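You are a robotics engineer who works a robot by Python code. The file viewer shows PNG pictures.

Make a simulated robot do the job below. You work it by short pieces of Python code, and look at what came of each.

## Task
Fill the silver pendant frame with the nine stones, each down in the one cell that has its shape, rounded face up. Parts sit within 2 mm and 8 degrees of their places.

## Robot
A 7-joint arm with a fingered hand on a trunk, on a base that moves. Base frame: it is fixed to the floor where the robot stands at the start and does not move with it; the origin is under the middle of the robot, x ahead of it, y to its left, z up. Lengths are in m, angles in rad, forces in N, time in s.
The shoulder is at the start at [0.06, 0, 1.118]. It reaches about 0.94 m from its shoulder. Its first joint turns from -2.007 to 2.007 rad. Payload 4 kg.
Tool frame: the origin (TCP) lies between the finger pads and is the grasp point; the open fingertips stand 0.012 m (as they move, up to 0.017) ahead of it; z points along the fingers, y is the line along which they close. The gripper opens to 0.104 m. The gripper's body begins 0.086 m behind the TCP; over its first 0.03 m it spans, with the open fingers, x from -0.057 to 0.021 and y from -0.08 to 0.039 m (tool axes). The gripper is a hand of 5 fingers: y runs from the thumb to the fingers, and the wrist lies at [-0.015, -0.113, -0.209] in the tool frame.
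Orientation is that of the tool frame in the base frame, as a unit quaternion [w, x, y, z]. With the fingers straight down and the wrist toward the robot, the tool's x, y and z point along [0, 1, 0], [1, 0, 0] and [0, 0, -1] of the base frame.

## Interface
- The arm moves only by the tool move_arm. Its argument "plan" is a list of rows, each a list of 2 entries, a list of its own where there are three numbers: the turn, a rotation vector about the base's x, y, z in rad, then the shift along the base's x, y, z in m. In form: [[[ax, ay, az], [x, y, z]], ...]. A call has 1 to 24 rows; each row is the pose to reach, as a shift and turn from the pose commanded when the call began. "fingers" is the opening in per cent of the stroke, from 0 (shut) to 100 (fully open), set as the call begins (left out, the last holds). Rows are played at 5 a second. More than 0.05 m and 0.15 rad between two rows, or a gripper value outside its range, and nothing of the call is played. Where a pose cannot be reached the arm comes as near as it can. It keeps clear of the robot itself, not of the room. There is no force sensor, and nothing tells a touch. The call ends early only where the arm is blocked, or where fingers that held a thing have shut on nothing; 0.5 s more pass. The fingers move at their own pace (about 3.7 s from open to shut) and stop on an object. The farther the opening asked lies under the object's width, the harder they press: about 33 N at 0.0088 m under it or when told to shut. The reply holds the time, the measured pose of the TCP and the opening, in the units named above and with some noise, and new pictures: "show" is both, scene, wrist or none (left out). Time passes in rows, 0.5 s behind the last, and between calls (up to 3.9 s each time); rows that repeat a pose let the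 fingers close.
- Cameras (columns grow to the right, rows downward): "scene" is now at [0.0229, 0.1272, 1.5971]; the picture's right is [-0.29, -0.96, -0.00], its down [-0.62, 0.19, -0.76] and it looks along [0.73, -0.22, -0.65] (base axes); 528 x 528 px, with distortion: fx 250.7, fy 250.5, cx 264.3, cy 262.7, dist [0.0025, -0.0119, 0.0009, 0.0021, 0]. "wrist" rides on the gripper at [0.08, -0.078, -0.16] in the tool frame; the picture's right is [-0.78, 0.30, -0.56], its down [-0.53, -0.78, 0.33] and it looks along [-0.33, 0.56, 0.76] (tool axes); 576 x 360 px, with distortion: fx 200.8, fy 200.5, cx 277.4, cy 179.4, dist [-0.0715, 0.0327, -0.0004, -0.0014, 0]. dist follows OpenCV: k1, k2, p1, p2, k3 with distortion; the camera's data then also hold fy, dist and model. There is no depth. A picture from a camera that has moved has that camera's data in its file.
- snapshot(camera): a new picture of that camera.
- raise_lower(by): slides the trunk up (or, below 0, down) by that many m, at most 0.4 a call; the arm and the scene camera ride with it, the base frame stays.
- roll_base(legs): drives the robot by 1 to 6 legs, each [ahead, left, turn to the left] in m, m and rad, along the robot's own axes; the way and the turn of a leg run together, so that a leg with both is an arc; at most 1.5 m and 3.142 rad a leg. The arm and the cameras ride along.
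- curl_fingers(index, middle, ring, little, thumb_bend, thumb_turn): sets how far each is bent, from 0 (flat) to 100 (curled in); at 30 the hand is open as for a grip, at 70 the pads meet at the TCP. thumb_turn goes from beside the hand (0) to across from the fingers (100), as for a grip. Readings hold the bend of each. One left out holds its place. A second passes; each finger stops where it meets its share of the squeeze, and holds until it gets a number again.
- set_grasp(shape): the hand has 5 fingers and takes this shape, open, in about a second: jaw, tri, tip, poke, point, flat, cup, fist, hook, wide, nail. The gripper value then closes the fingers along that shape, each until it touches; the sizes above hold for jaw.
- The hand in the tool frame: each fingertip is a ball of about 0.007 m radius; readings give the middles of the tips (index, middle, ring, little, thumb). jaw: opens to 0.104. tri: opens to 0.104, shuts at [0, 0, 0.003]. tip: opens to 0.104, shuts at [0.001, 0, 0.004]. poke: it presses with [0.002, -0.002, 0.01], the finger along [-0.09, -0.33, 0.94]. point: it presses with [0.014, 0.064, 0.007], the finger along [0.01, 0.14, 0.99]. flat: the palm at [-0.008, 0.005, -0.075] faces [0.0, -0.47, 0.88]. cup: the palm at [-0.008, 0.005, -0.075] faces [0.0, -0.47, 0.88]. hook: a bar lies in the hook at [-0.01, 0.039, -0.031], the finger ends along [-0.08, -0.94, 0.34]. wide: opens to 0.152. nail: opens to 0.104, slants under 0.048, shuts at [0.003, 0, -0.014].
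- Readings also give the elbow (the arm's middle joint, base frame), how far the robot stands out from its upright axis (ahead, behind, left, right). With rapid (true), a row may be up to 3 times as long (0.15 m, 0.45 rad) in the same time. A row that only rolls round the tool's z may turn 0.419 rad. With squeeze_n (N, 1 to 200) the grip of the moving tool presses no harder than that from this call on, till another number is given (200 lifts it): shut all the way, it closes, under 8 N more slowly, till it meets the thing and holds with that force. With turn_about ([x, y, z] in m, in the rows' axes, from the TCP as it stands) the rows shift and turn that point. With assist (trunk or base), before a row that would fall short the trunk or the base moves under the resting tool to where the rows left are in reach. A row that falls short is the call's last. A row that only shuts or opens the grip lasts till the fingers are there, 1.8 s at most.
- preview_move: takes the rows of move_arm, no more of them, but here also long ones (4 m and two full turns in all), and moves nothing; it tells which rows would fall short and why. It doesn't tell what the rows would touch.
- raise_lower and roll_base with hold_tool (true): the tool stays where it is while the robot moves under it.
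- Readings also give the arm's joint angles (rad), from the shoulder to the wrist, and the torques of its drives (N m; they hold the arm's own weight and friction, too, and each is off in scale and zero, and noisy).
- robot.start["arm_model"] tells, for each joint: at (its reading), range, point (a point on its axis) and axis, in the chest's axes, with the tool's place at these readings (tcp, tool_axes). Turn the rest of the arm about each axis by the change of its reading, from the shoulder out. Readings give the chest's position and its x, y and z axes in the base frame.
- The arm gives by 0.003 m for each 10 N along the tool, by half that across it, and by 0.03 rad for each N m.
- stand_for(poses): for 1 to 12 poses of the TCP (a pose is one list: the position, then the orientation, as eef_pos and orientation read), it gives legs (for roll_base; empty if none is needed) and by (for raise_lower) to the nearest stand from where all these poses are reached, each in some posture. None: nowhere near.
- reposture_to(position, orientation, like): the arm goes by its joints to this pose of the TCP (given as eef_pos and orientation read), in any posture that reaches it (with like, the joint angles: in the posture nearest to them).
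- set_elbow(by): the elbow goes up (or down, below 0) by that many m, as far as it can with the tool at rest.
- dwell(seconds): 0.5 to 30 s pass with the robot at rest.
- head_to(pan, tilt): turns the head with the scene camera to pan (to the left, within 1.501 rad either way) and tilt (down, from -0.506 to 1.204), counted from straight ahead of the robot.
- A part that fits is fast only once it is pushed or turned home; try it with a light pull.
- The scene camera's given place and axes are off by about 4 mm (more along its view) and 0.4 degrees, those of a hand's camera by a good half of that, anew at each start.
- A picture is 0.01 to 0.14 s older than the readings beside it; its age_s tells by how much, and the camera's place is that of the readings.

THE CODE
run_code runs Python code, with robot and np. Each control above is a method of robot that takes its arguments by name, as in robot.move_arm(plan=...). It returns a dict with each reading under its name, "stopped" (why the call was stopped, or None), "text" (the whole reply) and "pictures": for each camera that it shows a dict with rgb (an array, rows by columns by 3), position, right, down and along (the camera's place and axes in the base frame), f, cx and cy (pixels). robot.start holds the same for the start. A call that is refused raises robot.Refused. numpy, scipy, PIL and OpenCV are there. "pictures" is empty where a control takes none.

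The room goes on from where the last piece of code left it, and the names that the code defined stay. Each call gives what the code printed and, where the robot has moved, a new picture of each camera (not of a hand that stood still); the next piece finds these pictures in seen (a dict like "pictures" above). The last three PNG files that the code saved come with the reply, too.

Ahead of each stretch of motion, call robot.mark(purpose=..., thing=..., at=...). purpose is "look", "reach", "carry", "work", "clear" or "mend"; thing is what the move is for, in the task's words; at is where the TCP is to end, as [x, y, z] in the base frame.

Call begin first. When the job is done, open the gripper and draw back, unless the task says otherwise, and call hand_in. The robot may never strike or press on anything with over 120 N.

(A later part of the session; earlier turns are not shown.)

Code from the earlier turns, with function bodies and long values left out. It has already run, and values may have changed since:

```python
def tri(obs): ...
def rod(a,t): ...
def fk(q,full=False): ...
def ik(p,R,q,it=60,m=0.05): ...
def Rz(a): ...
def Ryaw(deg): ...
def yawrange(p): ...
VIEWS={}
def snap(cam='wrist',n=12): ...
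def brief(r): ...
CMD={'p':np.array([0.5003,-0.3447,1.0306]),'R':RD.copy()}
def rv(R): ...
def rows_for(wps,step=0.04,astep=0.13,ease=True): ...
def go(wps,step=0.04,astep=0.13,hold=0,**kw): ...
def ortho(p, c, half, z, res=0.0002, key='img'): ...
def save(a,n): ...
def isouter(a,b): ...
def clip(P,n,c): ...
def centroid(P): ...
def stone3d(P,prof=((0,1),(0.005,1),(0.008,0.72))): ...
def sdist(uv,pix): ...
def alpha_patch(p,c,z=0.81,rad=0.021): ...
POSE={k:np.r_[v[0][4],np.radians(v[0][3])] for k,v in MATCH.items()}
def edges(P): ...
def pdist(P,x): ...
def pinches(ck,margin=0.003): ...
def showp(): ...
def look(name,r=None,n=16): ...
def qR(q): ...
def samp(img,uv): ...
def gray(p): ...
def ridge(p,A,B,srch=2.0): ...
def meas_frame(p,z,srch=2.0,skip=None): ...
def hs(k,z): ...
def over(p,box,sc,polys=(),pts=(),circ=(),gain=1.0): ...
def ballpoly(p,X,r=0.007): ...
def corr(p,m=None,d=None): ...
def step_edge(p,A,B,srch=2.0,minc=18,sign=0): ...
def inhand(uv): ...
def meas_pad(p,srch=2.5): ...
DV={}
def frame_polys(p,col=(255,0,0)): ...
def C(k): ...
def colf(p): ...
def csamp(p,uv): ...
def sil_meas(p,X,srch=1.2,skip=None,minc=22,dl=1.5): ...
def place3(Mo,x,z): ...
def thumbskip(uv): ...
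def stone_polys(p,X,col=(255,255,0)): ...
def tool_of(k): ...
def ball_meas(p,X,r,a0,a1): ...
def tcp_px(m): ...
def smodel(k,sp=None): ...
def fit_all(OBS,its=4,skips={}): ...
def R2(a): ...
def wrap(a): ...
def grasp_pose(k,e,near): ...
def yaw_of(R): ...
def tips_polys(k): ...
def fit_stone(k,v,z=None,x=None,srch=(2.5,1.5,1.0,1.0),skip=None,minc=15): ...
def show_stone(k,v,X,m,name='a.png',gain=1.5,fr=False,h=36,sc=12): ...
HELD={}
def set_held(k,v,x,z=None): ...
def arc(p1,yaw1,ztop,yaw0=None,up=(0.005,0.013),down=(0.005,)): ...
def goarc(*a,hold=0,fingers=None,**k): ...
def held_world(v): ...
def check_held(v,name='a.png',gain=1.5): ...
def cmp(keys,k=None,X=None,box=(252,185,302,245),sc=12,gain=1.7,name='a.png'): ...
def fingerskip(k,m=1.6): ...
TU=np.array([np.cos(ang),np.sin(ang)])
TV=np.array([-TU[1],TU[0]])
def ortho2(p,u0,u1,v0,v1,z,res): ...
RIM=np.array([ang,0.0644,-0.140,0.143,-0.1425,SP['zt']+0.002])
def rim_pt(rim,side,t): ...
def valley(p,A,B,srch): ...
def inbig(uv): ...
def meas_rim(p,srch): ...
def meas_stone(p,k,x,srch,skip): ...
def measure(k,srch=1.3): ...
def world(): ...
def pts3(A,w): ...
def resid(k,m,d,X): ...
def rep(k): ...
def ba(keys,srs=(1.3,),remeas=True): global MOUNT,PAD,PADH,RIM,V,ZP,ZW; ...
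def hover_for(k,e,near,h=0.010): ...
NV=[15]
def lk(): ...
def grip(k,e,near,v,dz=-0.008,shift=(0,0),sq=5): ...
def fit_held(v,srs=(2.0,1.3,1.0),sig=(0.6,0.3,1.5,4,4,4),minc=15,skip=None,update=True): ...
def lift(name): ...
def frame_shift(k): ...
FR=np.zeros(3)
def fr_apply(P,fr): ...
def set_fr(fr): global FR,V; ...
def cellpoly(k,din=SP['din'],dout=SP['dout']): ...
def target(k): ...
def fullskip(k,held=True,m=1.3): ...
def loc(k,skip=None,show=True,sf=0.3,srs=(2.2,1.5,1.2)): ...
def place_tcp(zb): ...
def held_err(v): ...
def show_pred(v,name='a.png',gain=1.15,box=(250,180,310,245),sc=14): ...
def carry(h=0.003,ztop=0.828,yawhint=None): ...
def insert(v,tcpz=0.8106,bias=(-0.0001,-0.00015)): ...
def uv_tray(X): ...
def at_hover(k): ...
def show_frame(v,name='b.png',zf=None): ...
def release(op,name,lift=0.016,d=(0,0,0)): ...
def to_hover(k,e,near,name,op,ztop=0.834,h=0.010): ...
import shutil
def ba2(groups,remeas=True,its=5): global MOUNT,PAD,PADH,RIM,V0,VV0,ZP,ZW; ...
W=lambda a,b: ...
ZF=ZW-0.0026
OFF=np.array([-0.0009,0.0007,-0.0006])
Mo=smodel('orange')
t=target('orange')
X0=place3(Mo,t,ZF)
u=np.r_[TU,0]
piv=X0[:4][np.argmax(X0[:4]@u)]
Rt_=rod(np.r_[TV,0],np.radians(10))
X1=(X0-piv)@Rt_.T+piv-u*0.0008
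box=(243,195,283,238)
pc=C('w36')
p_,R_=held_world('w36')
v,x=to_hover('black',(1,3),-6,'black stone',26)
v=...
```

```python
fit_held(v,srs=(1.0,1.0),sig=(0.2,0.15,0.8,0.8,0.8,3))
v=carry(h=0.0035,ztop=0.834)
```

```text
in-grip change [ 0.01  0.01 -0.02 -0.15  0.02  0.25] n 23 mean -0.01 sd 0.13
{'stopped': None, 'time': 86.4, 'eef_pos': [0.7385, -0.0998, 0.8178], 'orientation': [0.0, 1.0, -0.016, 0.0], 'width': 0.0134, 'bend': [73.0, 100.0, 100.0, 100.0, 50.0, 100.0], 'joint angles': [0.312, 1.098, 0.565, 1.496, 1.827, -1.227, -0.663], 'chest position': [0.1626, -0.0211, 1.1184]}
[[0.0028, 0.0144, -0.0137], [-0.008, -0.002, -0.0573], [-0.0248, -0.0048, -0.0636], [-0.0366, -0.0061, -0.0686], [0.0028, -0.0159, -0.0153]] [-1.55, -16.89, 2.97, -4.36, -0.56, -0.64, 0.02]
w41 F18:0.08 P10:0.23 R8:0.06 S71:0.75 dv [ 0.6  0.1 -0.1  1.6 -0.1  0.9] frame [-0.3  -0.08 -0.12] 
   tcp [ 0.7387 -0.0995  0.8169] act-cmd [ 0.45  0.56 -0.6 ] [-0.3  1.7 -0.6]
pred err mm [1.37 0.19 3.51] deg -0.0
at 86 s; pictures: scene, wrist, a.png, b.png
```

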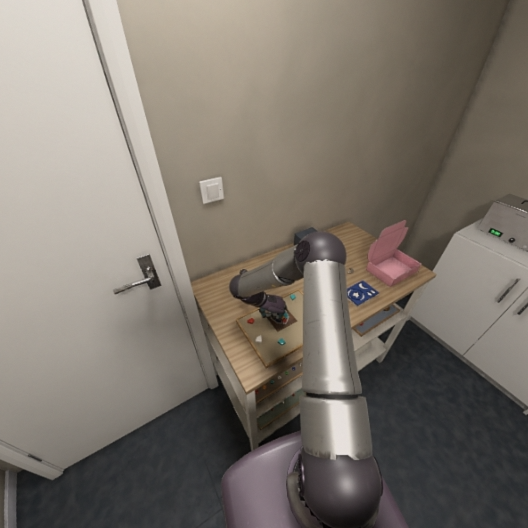

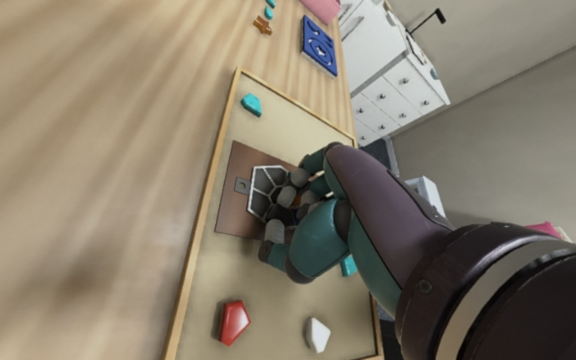

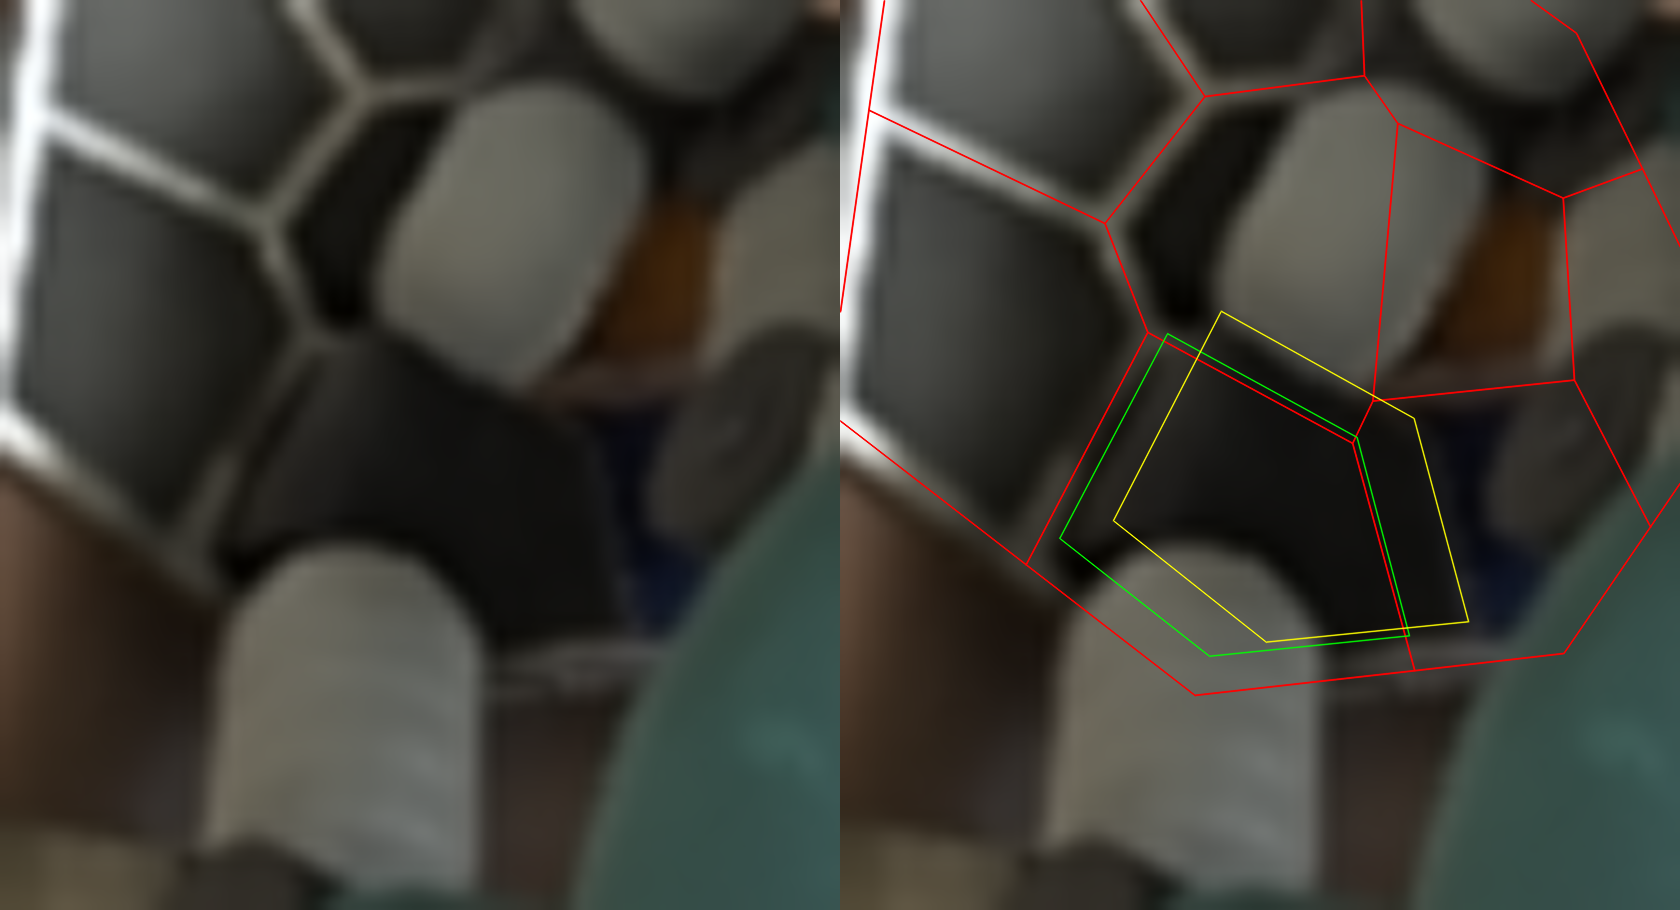

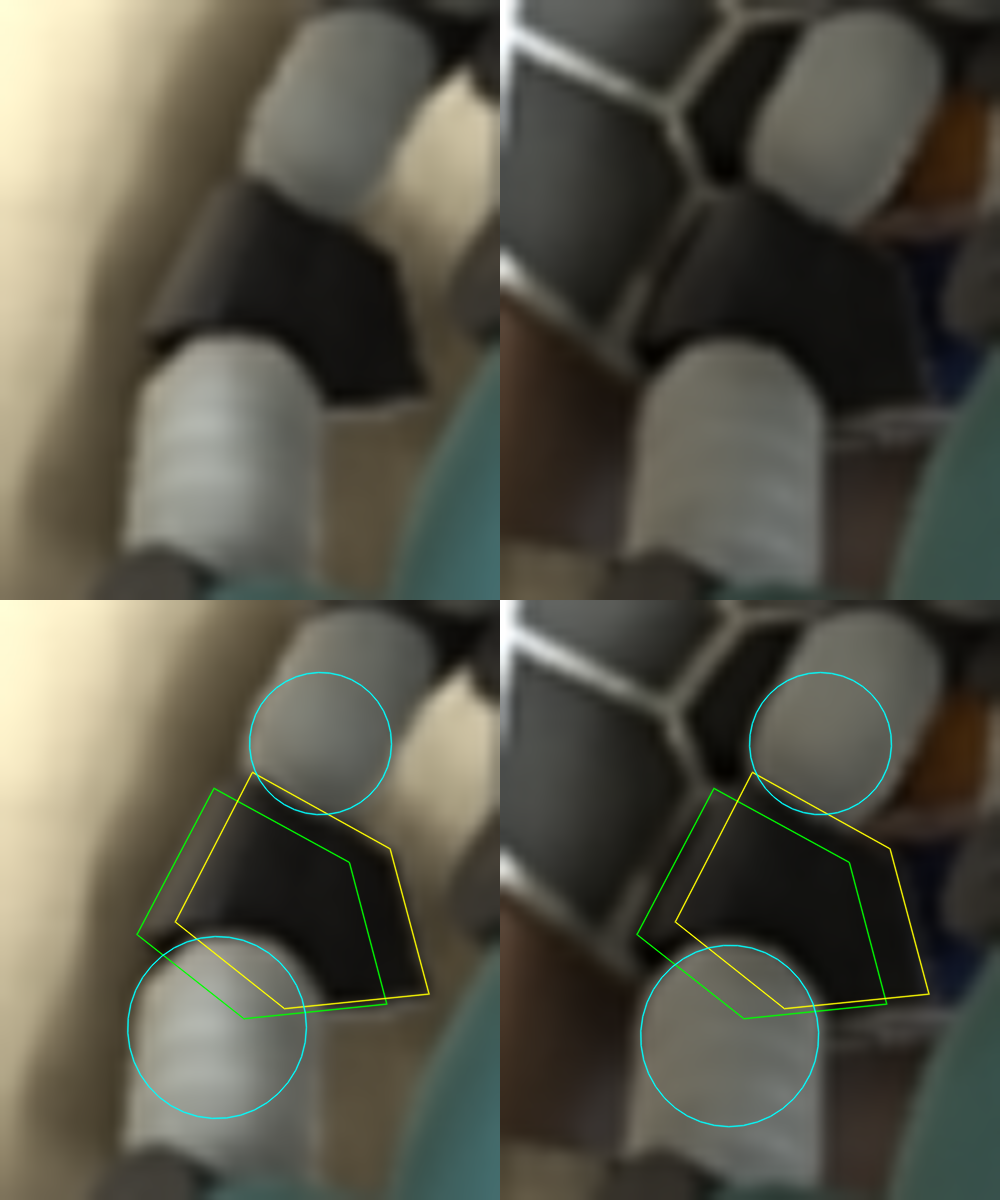

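```python
def loc2(v):
    f0=FR.copy();loc(v,show=False);A=VIEWS[v]['A'];e=resid(v,None,DV[v],pts3(A,world()))[A['ty']==3];i=0;bad=[]
    for q,m in A['S'].items():
        if np.sqrt(np.mean(e[i:i+len(m)]**2))>0.45:bad.append(q)
        i+=len(m)
    VIEWS[v]['loose']=[q for q in VIEWS[v]['loose'] if q not in bad];set_fr(f0)
    if bad:print('dropped',bad)
    return loc(v)
def lk():
    NV[0]+=1;v='w%d'%NV[0];look(v);loc2(v);return v
set_fr(VIEWS['w40']['fr']);loc2(v);HELD['p']=HELD['p']+[0,-0.0002,0];show_pred(v)
v=insert(v,tcpz=0.8116,bias=(0,0))
```

```text
dropped ['red1']
w41 F18:0.08 P10:0.11 R8:0.05 S30:0.12 dv [ 0.8  0.3 -0.4  0.3 -0.3 -0.3] frame [-0.13  0.09 -0.16] 
   tcp [ 0.7388 -0.0994  0.8168] act-cmd [ 0.6   0.65 -0.76] [-1.6  1.5 -1.8]
pred err mm [1.34 0.32 3.34] deg -0.1
{'stopped': None, 'time': 87.2, 'eef_pos': [0.7359, -0.1014, 0.8136], 'orientation': [0.0, 1.0, -0.015, 0.0], 'width': 0.0138, 'bend': [73.0, 100.0, 100.0, 100.0, 50.0, 100.0], 'joint angles': [0.311, 1.105, 0.562, 1.497, 1.82, -1.22, -0.654], 'chest position': [0.1625, -0.0211, 1.1184]}
[[0.0028, 0.0144, -0.0137], [-0.008, -0.002, -0.0573], [-0.0248, -0.0048, -0.0636], [-0.0366, -0.0061, -0.0686], [0.0028, -0.0159, -0.0153]] [-2.41, -16.09, 3.55, -4.44, -0.38, -0.47, -0.01]
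dropped ['red1']
w42 F19:0.13 P10:0.12 R8:0.04 S32:0.14 dv [ 0.4 -0.3  0.4 -0.1 -0.1 -0.3] frame [-0.06  0.24 -0.11] 
   tcp [ 0.7375 -0.0996  0.8126] act-cmd [0.64 0.71 0.2 ] [-1.2  0.  -2.5]
pred err mm [-0.02 -0.08 -0.87] deg -0.1
at 87 s; pictures: scene, wrist, a.png, b.png
```

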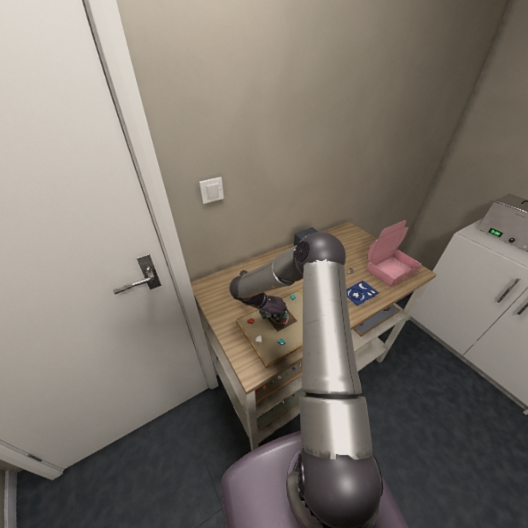

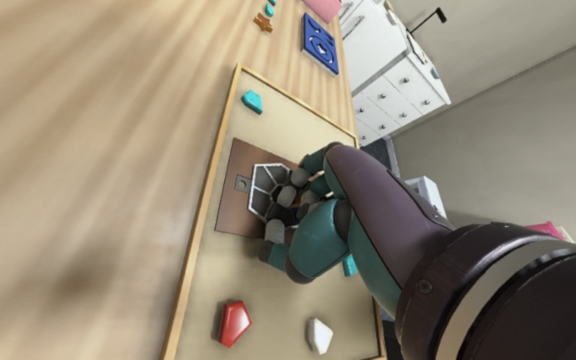

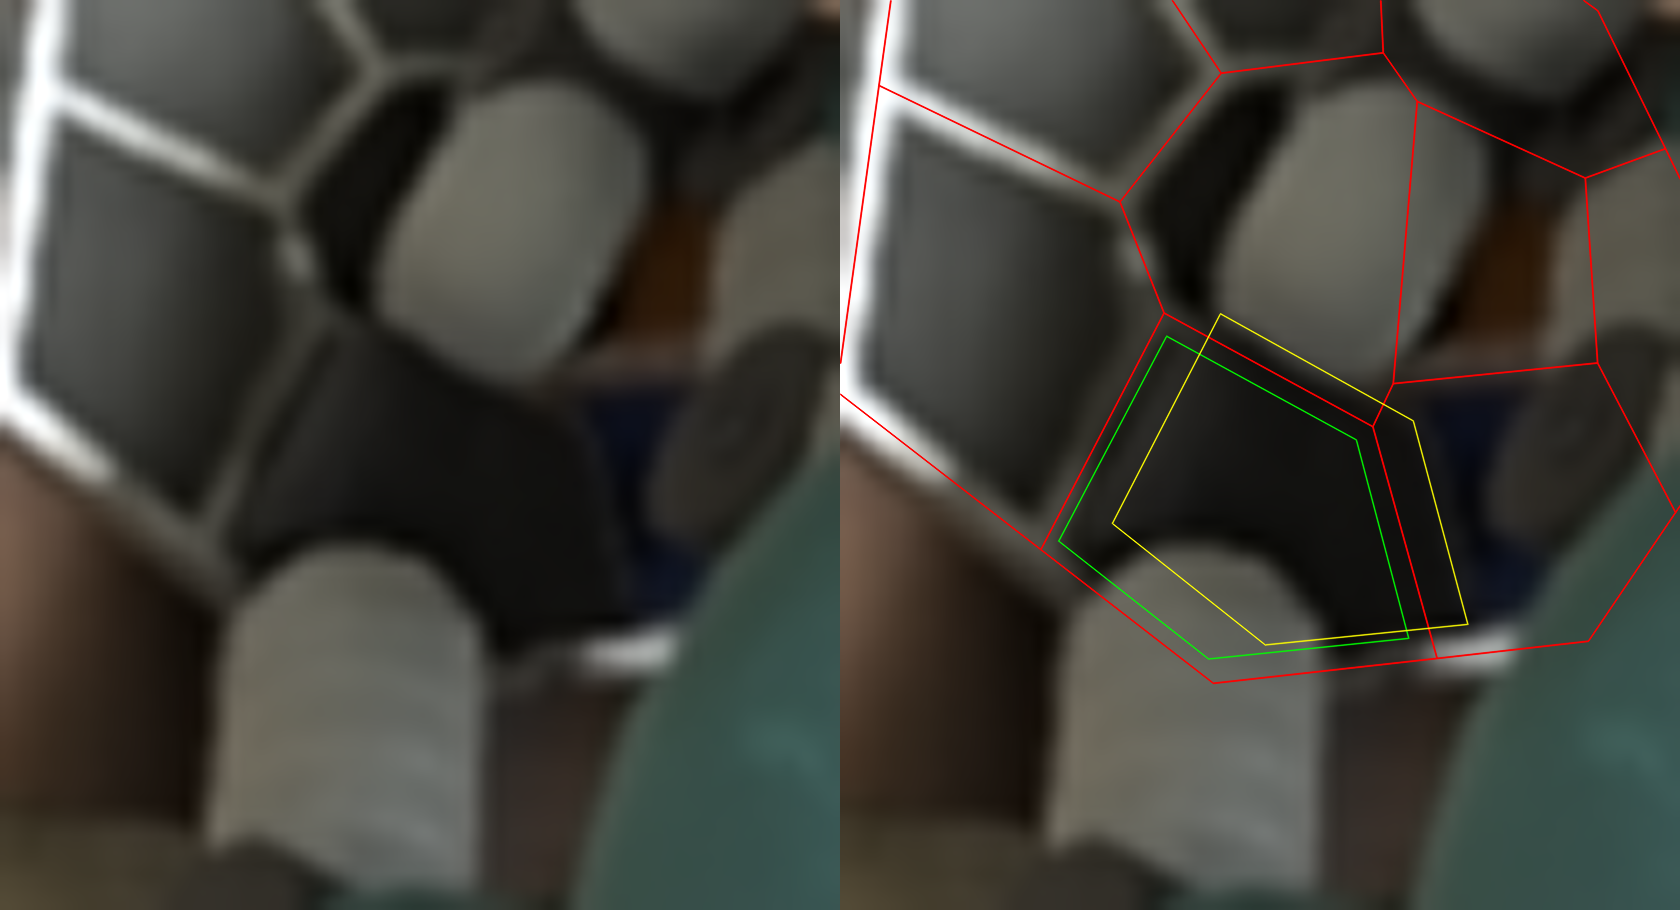

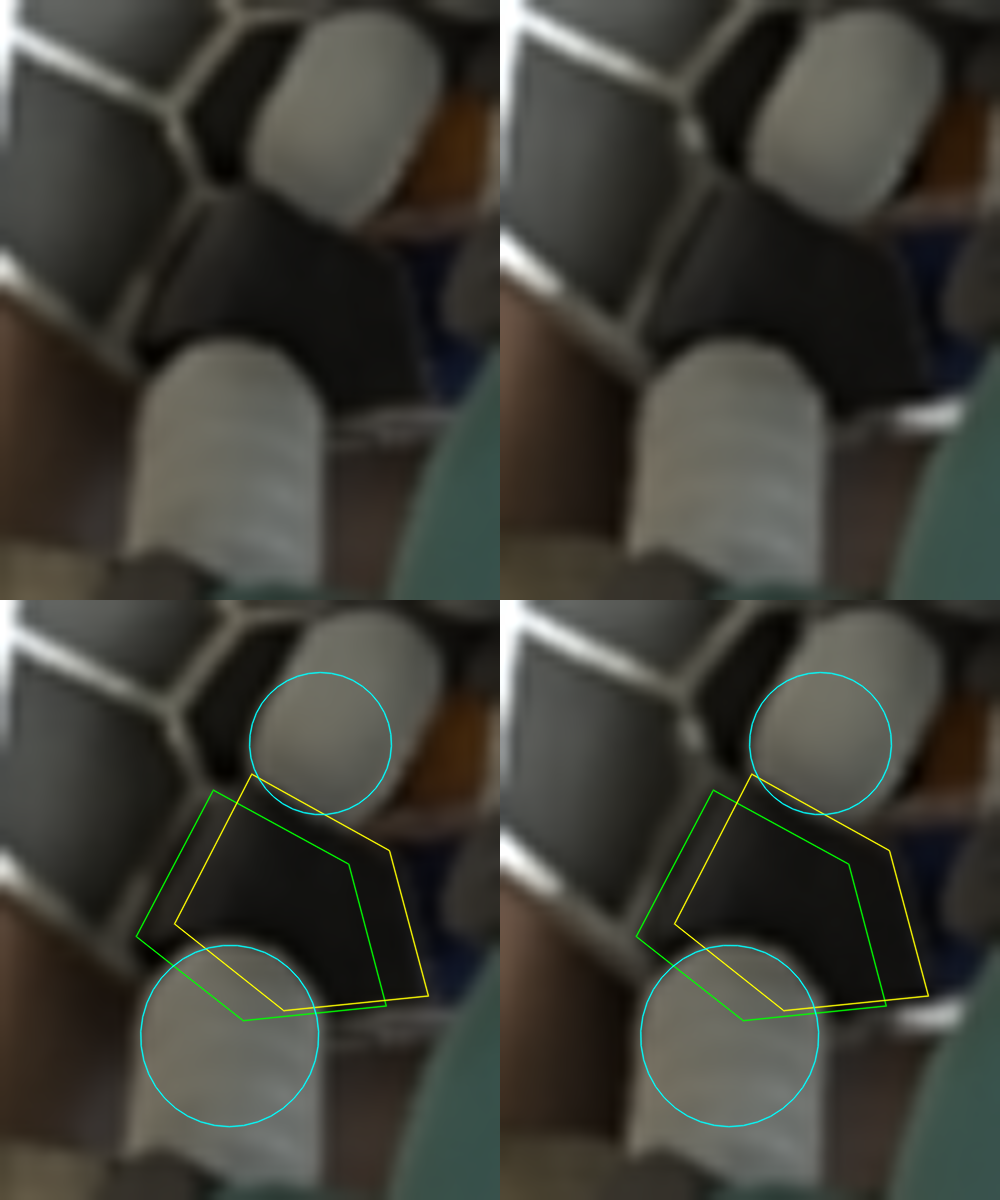

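```python
r=release(22,'black stone',lift=0.018);print(r['fingertips'])
v=lk();show_frame(v,'c.png')
hp,yaw,g=hover_for('tq2',(0,3),96);print(hp,yaw,g['width'])
wps=arc(hp-OFF,yaw,0.84,up=(),down=());print(len(wps))
rows,_,_=rows_for(wps[1::2]+[wps[-1],(wps[-1][0]-[0,0,0.018],wps[-1][1])],1,1);print(robot.preview_move(plan=rows)['text'])
for sg in(1,-1): print(uv_tray(hp+Ryaw(yaw)@[0.0025,sg*0.022,0]),RIM)
```

```text
{'stopped': None, 'time': 89.2, 'eef_pos': [0.7354, -0.1003, 0.8306], 'orientation': [0.0, 1.0, -0.015, 0.0], 'width': 0.0234, 'bend': [71.0, 93.0, 95.0, 97.0, 50.0, 100.0], 'joint angles': [0.319, 1.068, 0.576, 1.511, 1.84, -1.237, -0.674], 'chest position': [0.1625, -0.0211, 1.1184]}
[[0.0018, 0.0193, -0.0136], [-0.0091, -0.0041, -0.0472], [-0.0252, -0.0067, -0.0555], [-0.0362, -0.0093, -0.0634], [0.0024, -0.02, -0.0151]]
dropped ['red1']
w43 F25:0.20 P10:0.11 R8:0.07 S29:0.13 dv [-0.1 -0.5 -1.9  0.  -0.1  0.2] frame [ 0.03  0.21 -0.1 ] 
   tcp [ 0.7368 -0.0997  0.8296] act-cmd [-0.03  0.69 -0.79] [-1.1  1.9 -2.9]
[ 0.8117 -0.2074  0.8228] 96.05994899265372 0.0184791628782398
25
would fall short: row 12, 13, 14 (row 12: joint 4, 6 at its end (1 is at the shoulder); short by 0.006 m and 1.92 rad; another posture of the arm reaches the last pose; with assist the robot looks for a place from which the rows are in reach)
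fingertips at the last pose, as now bent (base frame): [[0.808, -0.19, 0.818], [0.821, -0.212, 0.853], [0.837, -0.213, 0.861], [0.849, -0.213, 0.868], [0.812, -0.229, 0.82]]
[ 0.0493 -0.0793] [ 0.255   0.066  -0.1417  0.143  -0.1442  0.8137]
[ 0.0428 -0.1228] [ 0.255   0.066  -0.1417  0.143  -0.1442  0.8137]
at 89 s; pictures: scene, wrist, c.png
```

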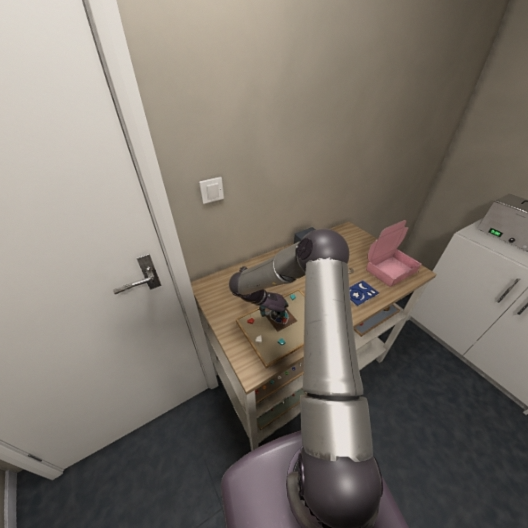

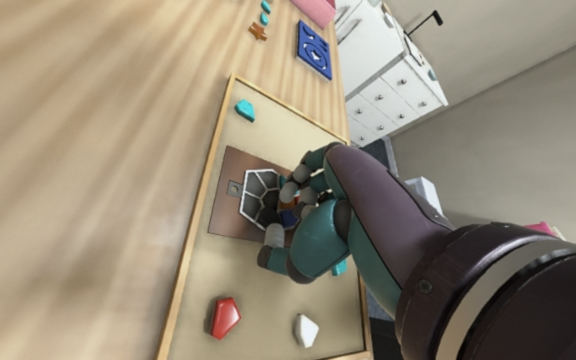

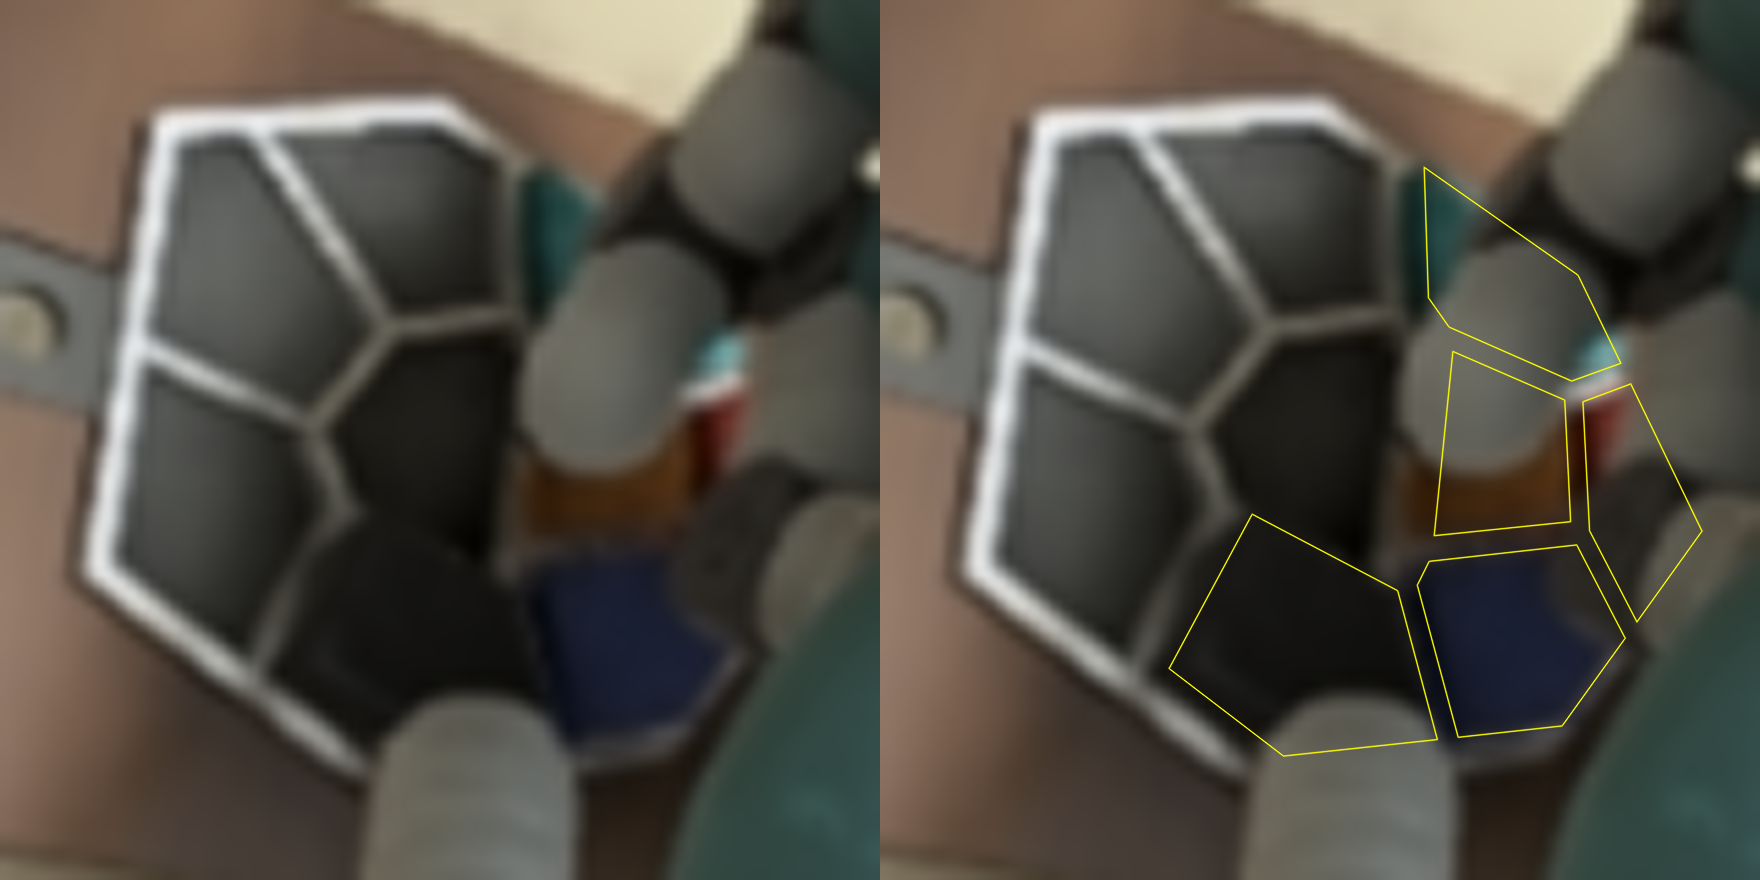

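```python
_rows_for=rows_for
def rows_for(wps,step=0.04,astep=0.13):
    rows,p,R=_rows_for(wps,step,astep);prev=np.zeros(3)
    for row in rows:
        a=np.array(row[0]);n=np.linalg.norm(a)
        if n>1:
            b=a*(1-2*np.pi/n)
            if np.linalg.norm(b-prev)<np.linalg.norm(a-prev):a=b
        row[0]=a.tolist();prev=a
    return rows,p,R
rows,_,_=rows_for(wps[1::2]+[wps[-1],(wps[-1][0]-[0,0,0.018],wps[-1][1])],1,1);print(rows[-1]);print(robot.preview_move(plan=rows)['text'])
ch=np.array(r['chest position']);q=np.array(r['joint angles'])
for w in wps:q,e=ik(w[0]-ch,w[1],q)
print(q,e,fk(q,True)[2]+ch)
for k,e_,n_ in(('tq1',(1,4),21),('red1',(0,3),132),('white',(1,4),63)):
    h2,y2,g2=hover_for(k,e_,n_);w2=arc(h2-OFF,y2,0.84,up=(),down=());rows,_,_=rows_for(w2[1::2]+[w2[-1],(w2[-1][0]-[0,0,0.018],w2[-1][1])],1,1);print(k,y2,robot.preview_move(plan=rows)['text'][:200])
```

```text
[[0.0, 0.0, 3.273799886537539], [0.07571202991687542, -0.10772168465961948, -0.024955789951845997]]
every row is in reach
fingertips at the last pose, as now bent (base frame): [[0.808, -0.19, 0.818], [0.821, -0.212, 0.853], [0.837, -0.213, 0.861], [0.849, -0.213, 0.868], [0.812, -0.229, 0.82]]
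[ 0.5083  1.5465  0.3676  0.3206  0.1765  1.6304 -2.1291] 0.0001633747442065315 [[ 0.2219 -0.0207  1.0185]
 [ 0.2219 -0.0207  1.1185]
 [ 0.3136 -0.0717  1.1212]
 [ 0.5276 -0.191   1.1273]
 [ 0.6274 -0.232   1.0969]
 [ 0.8393 -0.3192  1.0326]
 [ 0.8349 -0.2774  0.9768]]
tq1 19.857243952049956 every row is in reach
fingertips at the last pose, as now bent (base frame): [[0.645, -0.087, 0.818], [0.627, -0.105, 0.853], [0.63, -0.121, 0.861], [0.633, -0.132, 0.868], [0.609, -0.1, 0.82]]
red1 131.7417012410691 every row is in reach
fingertips at the last pose, as now bent (base frame): [[0.728, -0.003, 0.818], [0.752, -0.013, 0.853], [0.766, -0.005, 0.861], [0.775, 0.002, 0.868], [0.754, -0.032, 0.82]]
white 63.43640114686336 every row is in reach
fingertips at the last pose, as now bent (base frame): [[0.672, -0.005, 0.818], [0.671, -0.031, 0.853], [0.684, -0.041, 0.861], [0.694, -0.047, 0.868], [0.654, -0.04, 0.82]]
at 89 s; pictures: scene, wrist
```

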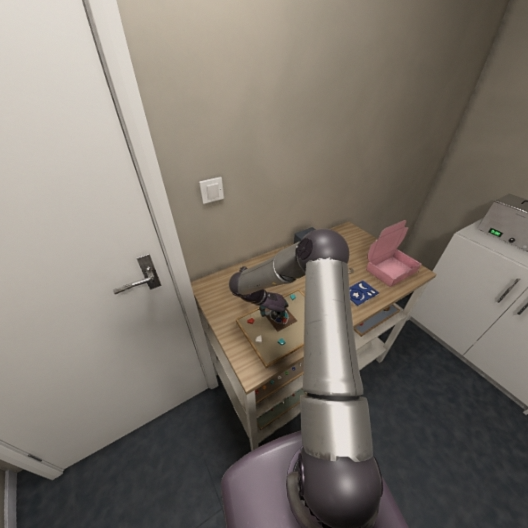

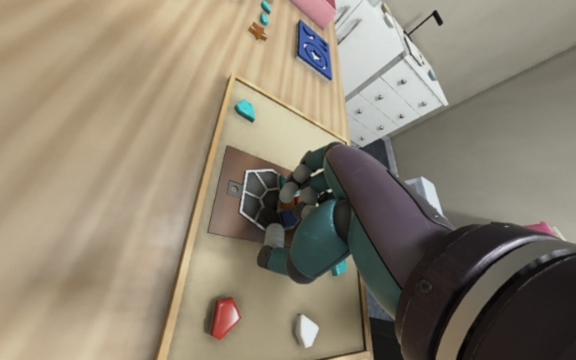

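```python
def arc(p1,yaw1,ztop,yaw0=None,up=(0.005,0.013),down=(0.005,)):
    p0=CMD['p'];y0=yaw_of(CMD['R']) if yaw0 is None else yaw0;p1=np.array(p1,float)
    n=int(np.ceil(max(np.linalg.norm((p1-p0)[:2])/0.036,abs(np.radians(yaw1-y0))/0.146,1)))+1
    w=np.ones(n);w[0]=w[-1]=.5;f=np.cumsum(w)/w.sum()
    wps=[(p0+[0,0,u],CMD['R']) for u in up];za=p0[2]+(up[-1] if up else 0);zb=p1[2]+(down[0]+0.007 if down else 0)
    for i,t in enumerate(f):
        u=(i+1)/n;z=za+(zb-za)*u;z+=max(0,ztop-z)*min(1,2.2*np.sin(np.pi*u))
        wps.append((np.r_[(p0+(p1-p0)*t)[:2],z],Ryaw(y0+(yaw1-y0)*t)))
    if down: wps+=[(p1+[0,0,d],Ryaw(yaw1)) for d in down]+[(p1,Ryaw(yaw1))]
    return wps
v,x=to_hover('tq2',(0,3),96,'far turquoise stone',27,ztop=0.84,h=0.012)
```

```text
[ 0.8117 -0.2074  0.8248] 96.05994899265372 0.0184791628782398
{'stopped': None, 'time': 94.7, 'eef_pos': [0.8131, -0.2092, 0.8247], 'orientation': [0.001, -0.053, 0.999, 0.001], 'width': 0.0272, 'bend': [71.0, 93.0, 95.0, 96.0, 50.0, 100.0], 'joint angles': [0.482, 1.532, 0.178, 0.323, 0.367, 1.641, -2.161], 'chest position': [0.1618, -0.0212, 1.1192]}
[[0.0021, 0.0206, -0.0125], [-0.0084, -0.0039, -0.0471], [-0.0252, -0.0067, -0.0555], [-0.0365, -0.008, -0.0621], [0.0027, -0.0218, -0.0146]] [-1.95, -22.23, 1.47, -7.19, 0.65, 0.31, 0.0]
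w44 F32:0.10 P22:0.12 R20:0.07 S51:0.21 dv [ 0.7 -0.5  0.2 -0.1  0.3 -0.6] frame [-0.22  0.31  0.09] 
   tcp [ 0.8126 -0.2083  0.825 ] act-cmd [ 0.01 -0.26 -0.45] [ 2.8 -2.7  0.5]
tq2 w44 n 40 mean 0.10 sd 0.34 [ 0.8088 -0.2078] rot 147.6
was [ 0.8089 -0.2075] 147.87192106130632
at 95 s; pictures: scene, wrist, a.png, b.png
```

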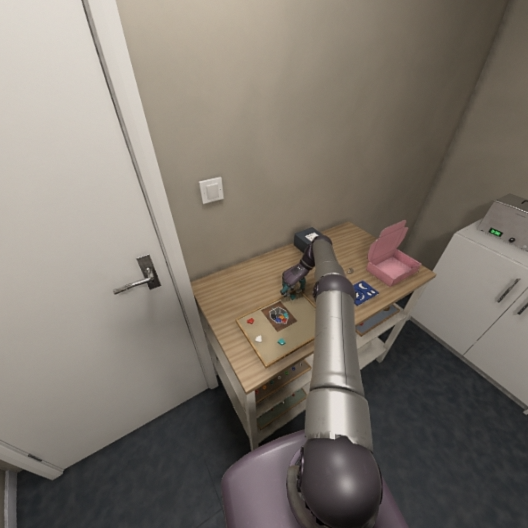

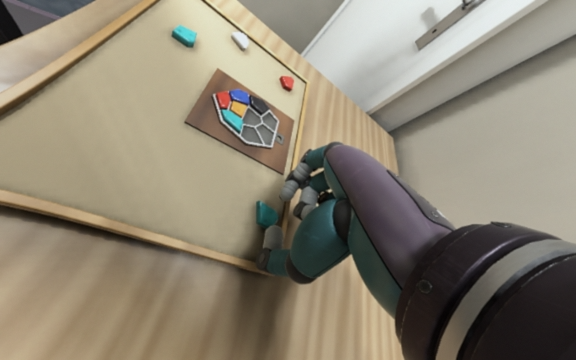

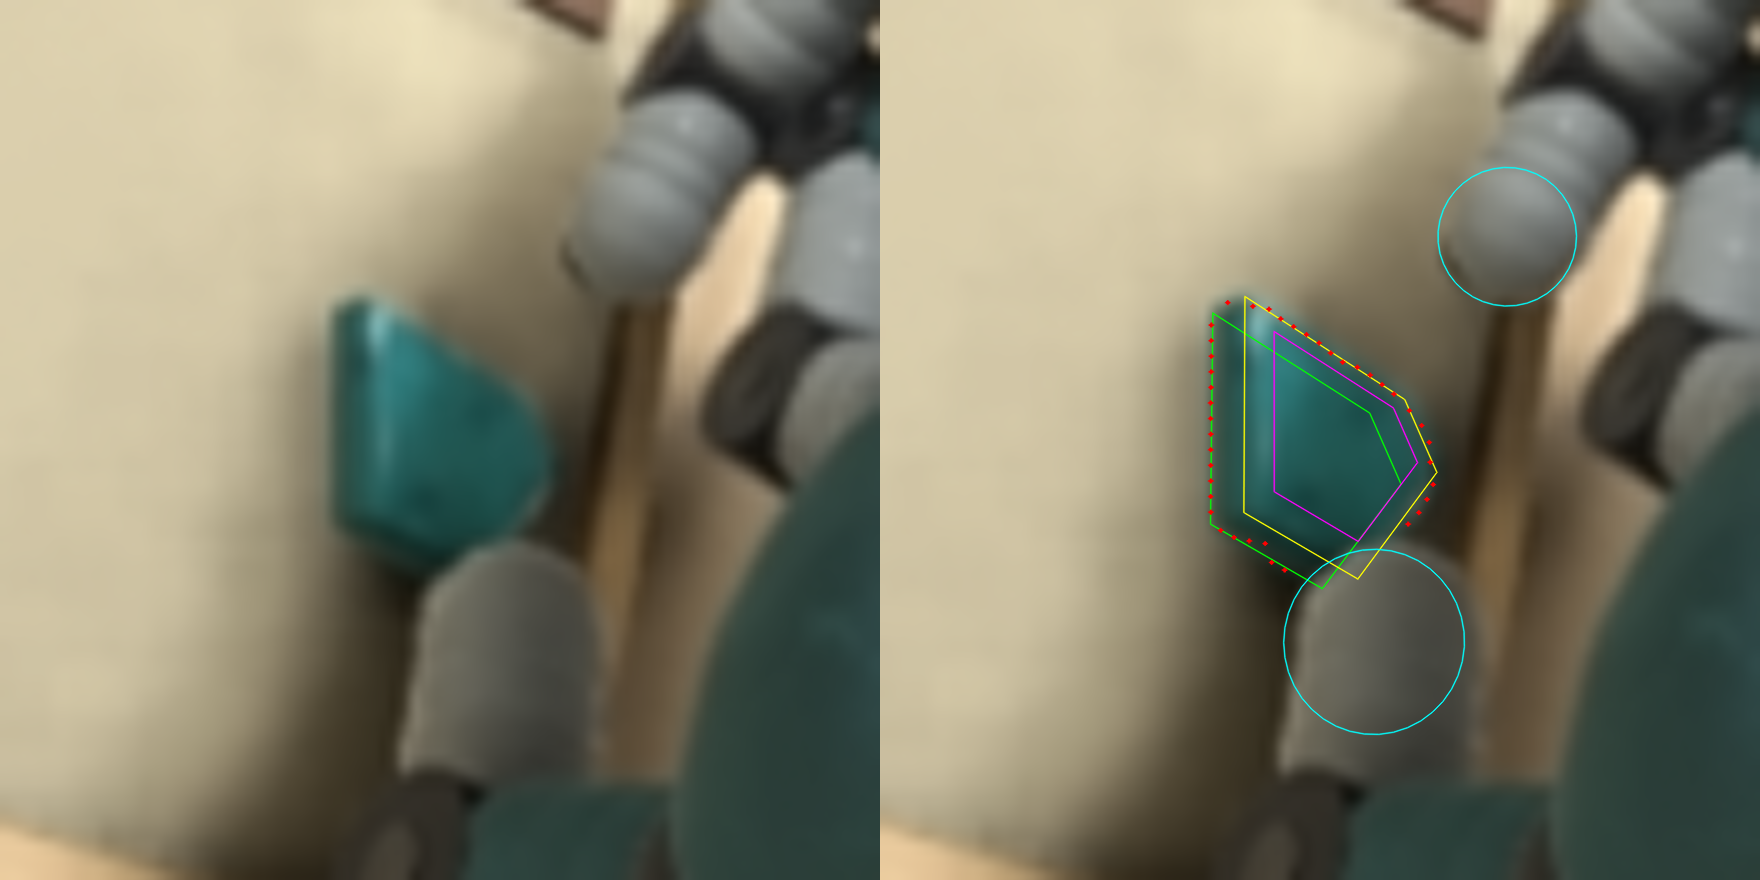

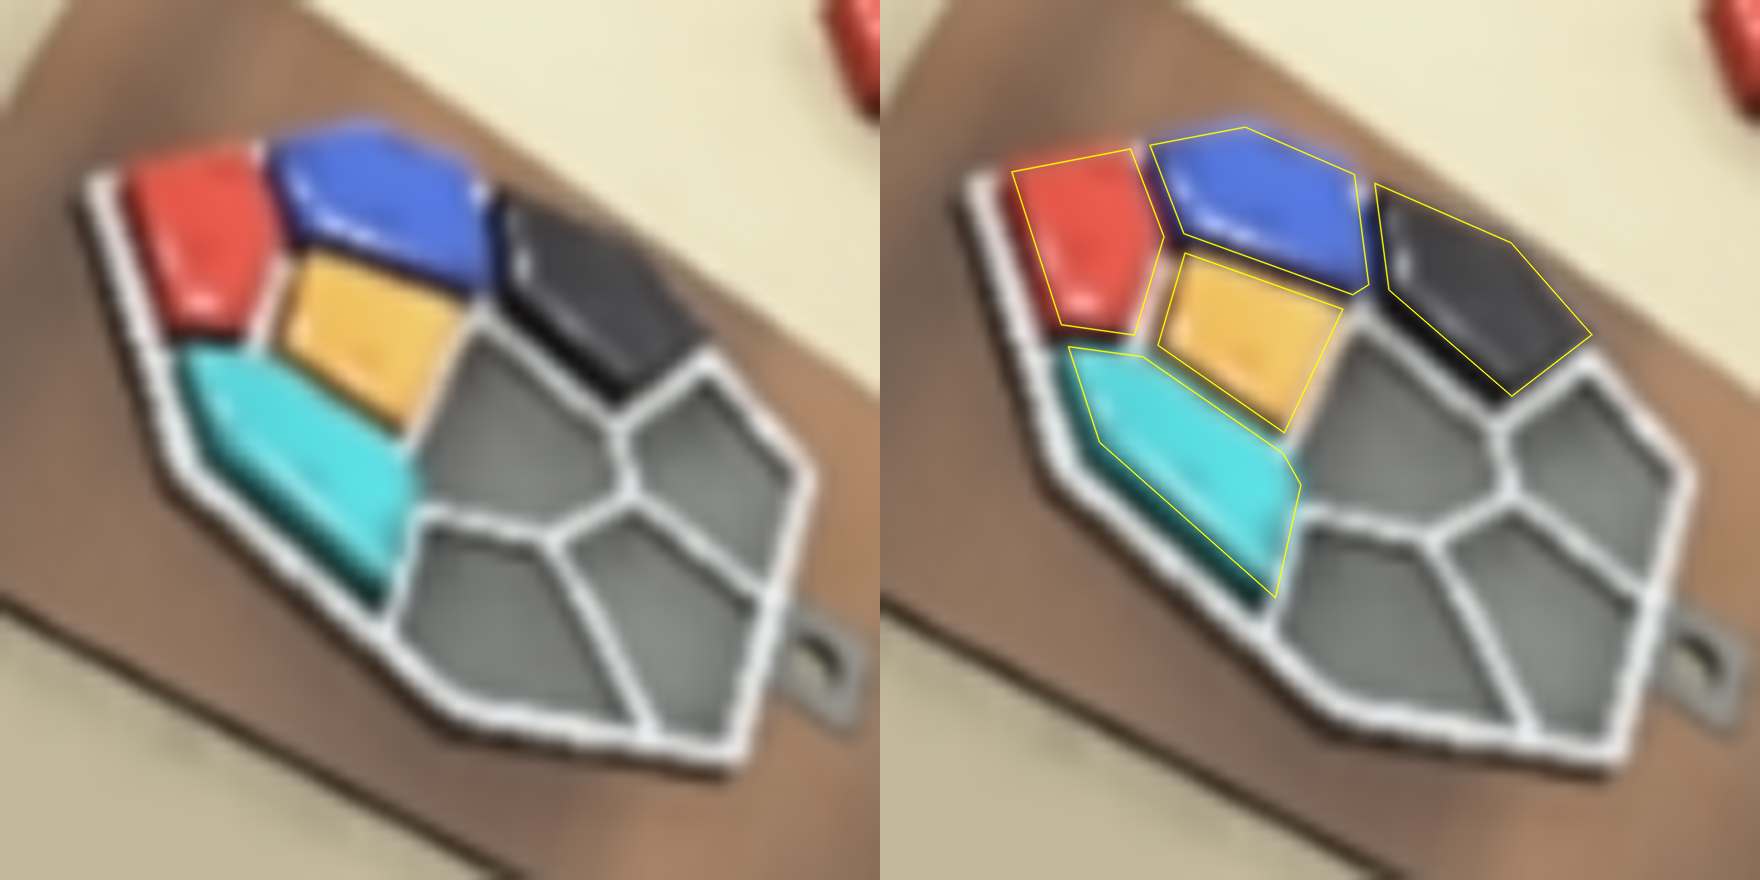

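```python
POSE['tq2']=x;OFF0=OFF.copy();OFF=np.array([0,0,-0.0004])
v=grip('tq2',(0,3),96,v,dz=-0.0068,shift=(-0.0005,0));OFF=np.array([-0.0005,0.0009,-0.0006])
shutil.copy('a.png','c.png')
if VIEWS[v]['r']['width']>0.012: v=lift('far turquoise stone')
```

```text
{'stopped': None, 'time': 95.6, 'eef_pos': [0.8119, -0.2094, 0.8052], 'orientation': [0.001, -0.053, 0.999, 0.001], 'width': 0.0272, 'bend': [71.0, 93.0, 95.0, 96.0, 50.0, 100.0], 'joint angles': [0.478, 1.578, 0.178, 0.284, 0.365, 1.635, -2.168], 'chest position': [0.1618, -0.0213, 1.1192]}
[[0.0021, 0.0206, -0.0125], [-0.0084, -0.0039, -0.0471], [-0.0252, -0.0067, -0.0555], [-0.0365, -0.008, -0.0621], [0.0027, -0.0218, -0.0146]] [-1.65, -21.39, 1.5, -7.71, 0.63, 0.49, -0.01]
{'stopped': None, 'time': 97.6, 'eef_pos': [0.8128, -0.2078, 0.8063], 'orientation': [0.001, -0.053, 0.999, 0.0], 'width': 0.0138, 'bend': [73.0, 100.0, 100.0, 100.0, 50.0, 100.0], 'joint angles': [0.478, 1.571, 0.178, 0.3, 0.365, 1.628, -2.169], 'chest position': [0.1617, -0.0212, 1.1192]}
[[0.0037, 0.014, -0.0127], [-0.0087, -0.0038, -0.0574], [-0.0246, -0.0062, -0.0626], [-0.0364, -0.0057, -0.0689], [0.0032, -0.0157, -0.015]] [-1.06, -21.08, 1.12, -6.41, 0.49, 0.43, -0.05]
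w45 F32:0.11 P21:0.11 R15:0.12 S55:0.22 dv [ 0.1 -0.9  0.8  0.5  0.6 -0.2] frame [-0.25  0.33  0.16] 
   tcp [ 0.8117 -0.2076  0.8064] act-cmd [-0.43 -0.12 -0.06] [ 1.  -3.   3.7]
tq2 w45 n 30 mean 0.31 sd 0.26 [ 0.8082 -0.2076] rot 147.7
held at [ 3.411   0.3152 -6.4404]
{'stopped': None, 'time': 98.8, 'eef_pos': [0.8116, -0.2087, 0.8267], 'orientation': [0.001, -0.053, 0.999, 0.0], 'width': 0.0139, 'bend': [73.0, 100.0, 100.0, 100.0, 50.0, 100.0], 'joint angles': [0.485, 1.513, 0.182, 0.358, 0.363, 1.625, -2.166], 'chest position': [0.1617, -0.0212, 1.1191]}
[[0.0037, 0.014, -0.0127], [-0.0099, -0.0033, -0.0571], [-0.0247, -0.0059, -0.0645], [-0.0364, -0.0057, -0.0689], [0.0032, -0.0157, -0.015]] [-1.5, -21.49, 1.6, -7.66, 0.68, 0.52, 0.0]
w46 F32:0.10 P22:0.12 R20:0.08 S51:0.21 dv [-0.9 -0.4 -1.  -0.1  0.2  0.6] frame [-0.25  0.33  0.15] 
   tcp [ 0.8108 -0.2078  0.8259] act-cmd [-1.28 -0.33 -0.53] [ 2.2 -3.5  3.3]
in-grip change [ 0.37  0.08 -0.59 -1.34 -1.97 -0.45] n 30 mean 0.10 sd 0.40
at 99 s; pictures: scene, wrist, c.png, a.png, b.png
```

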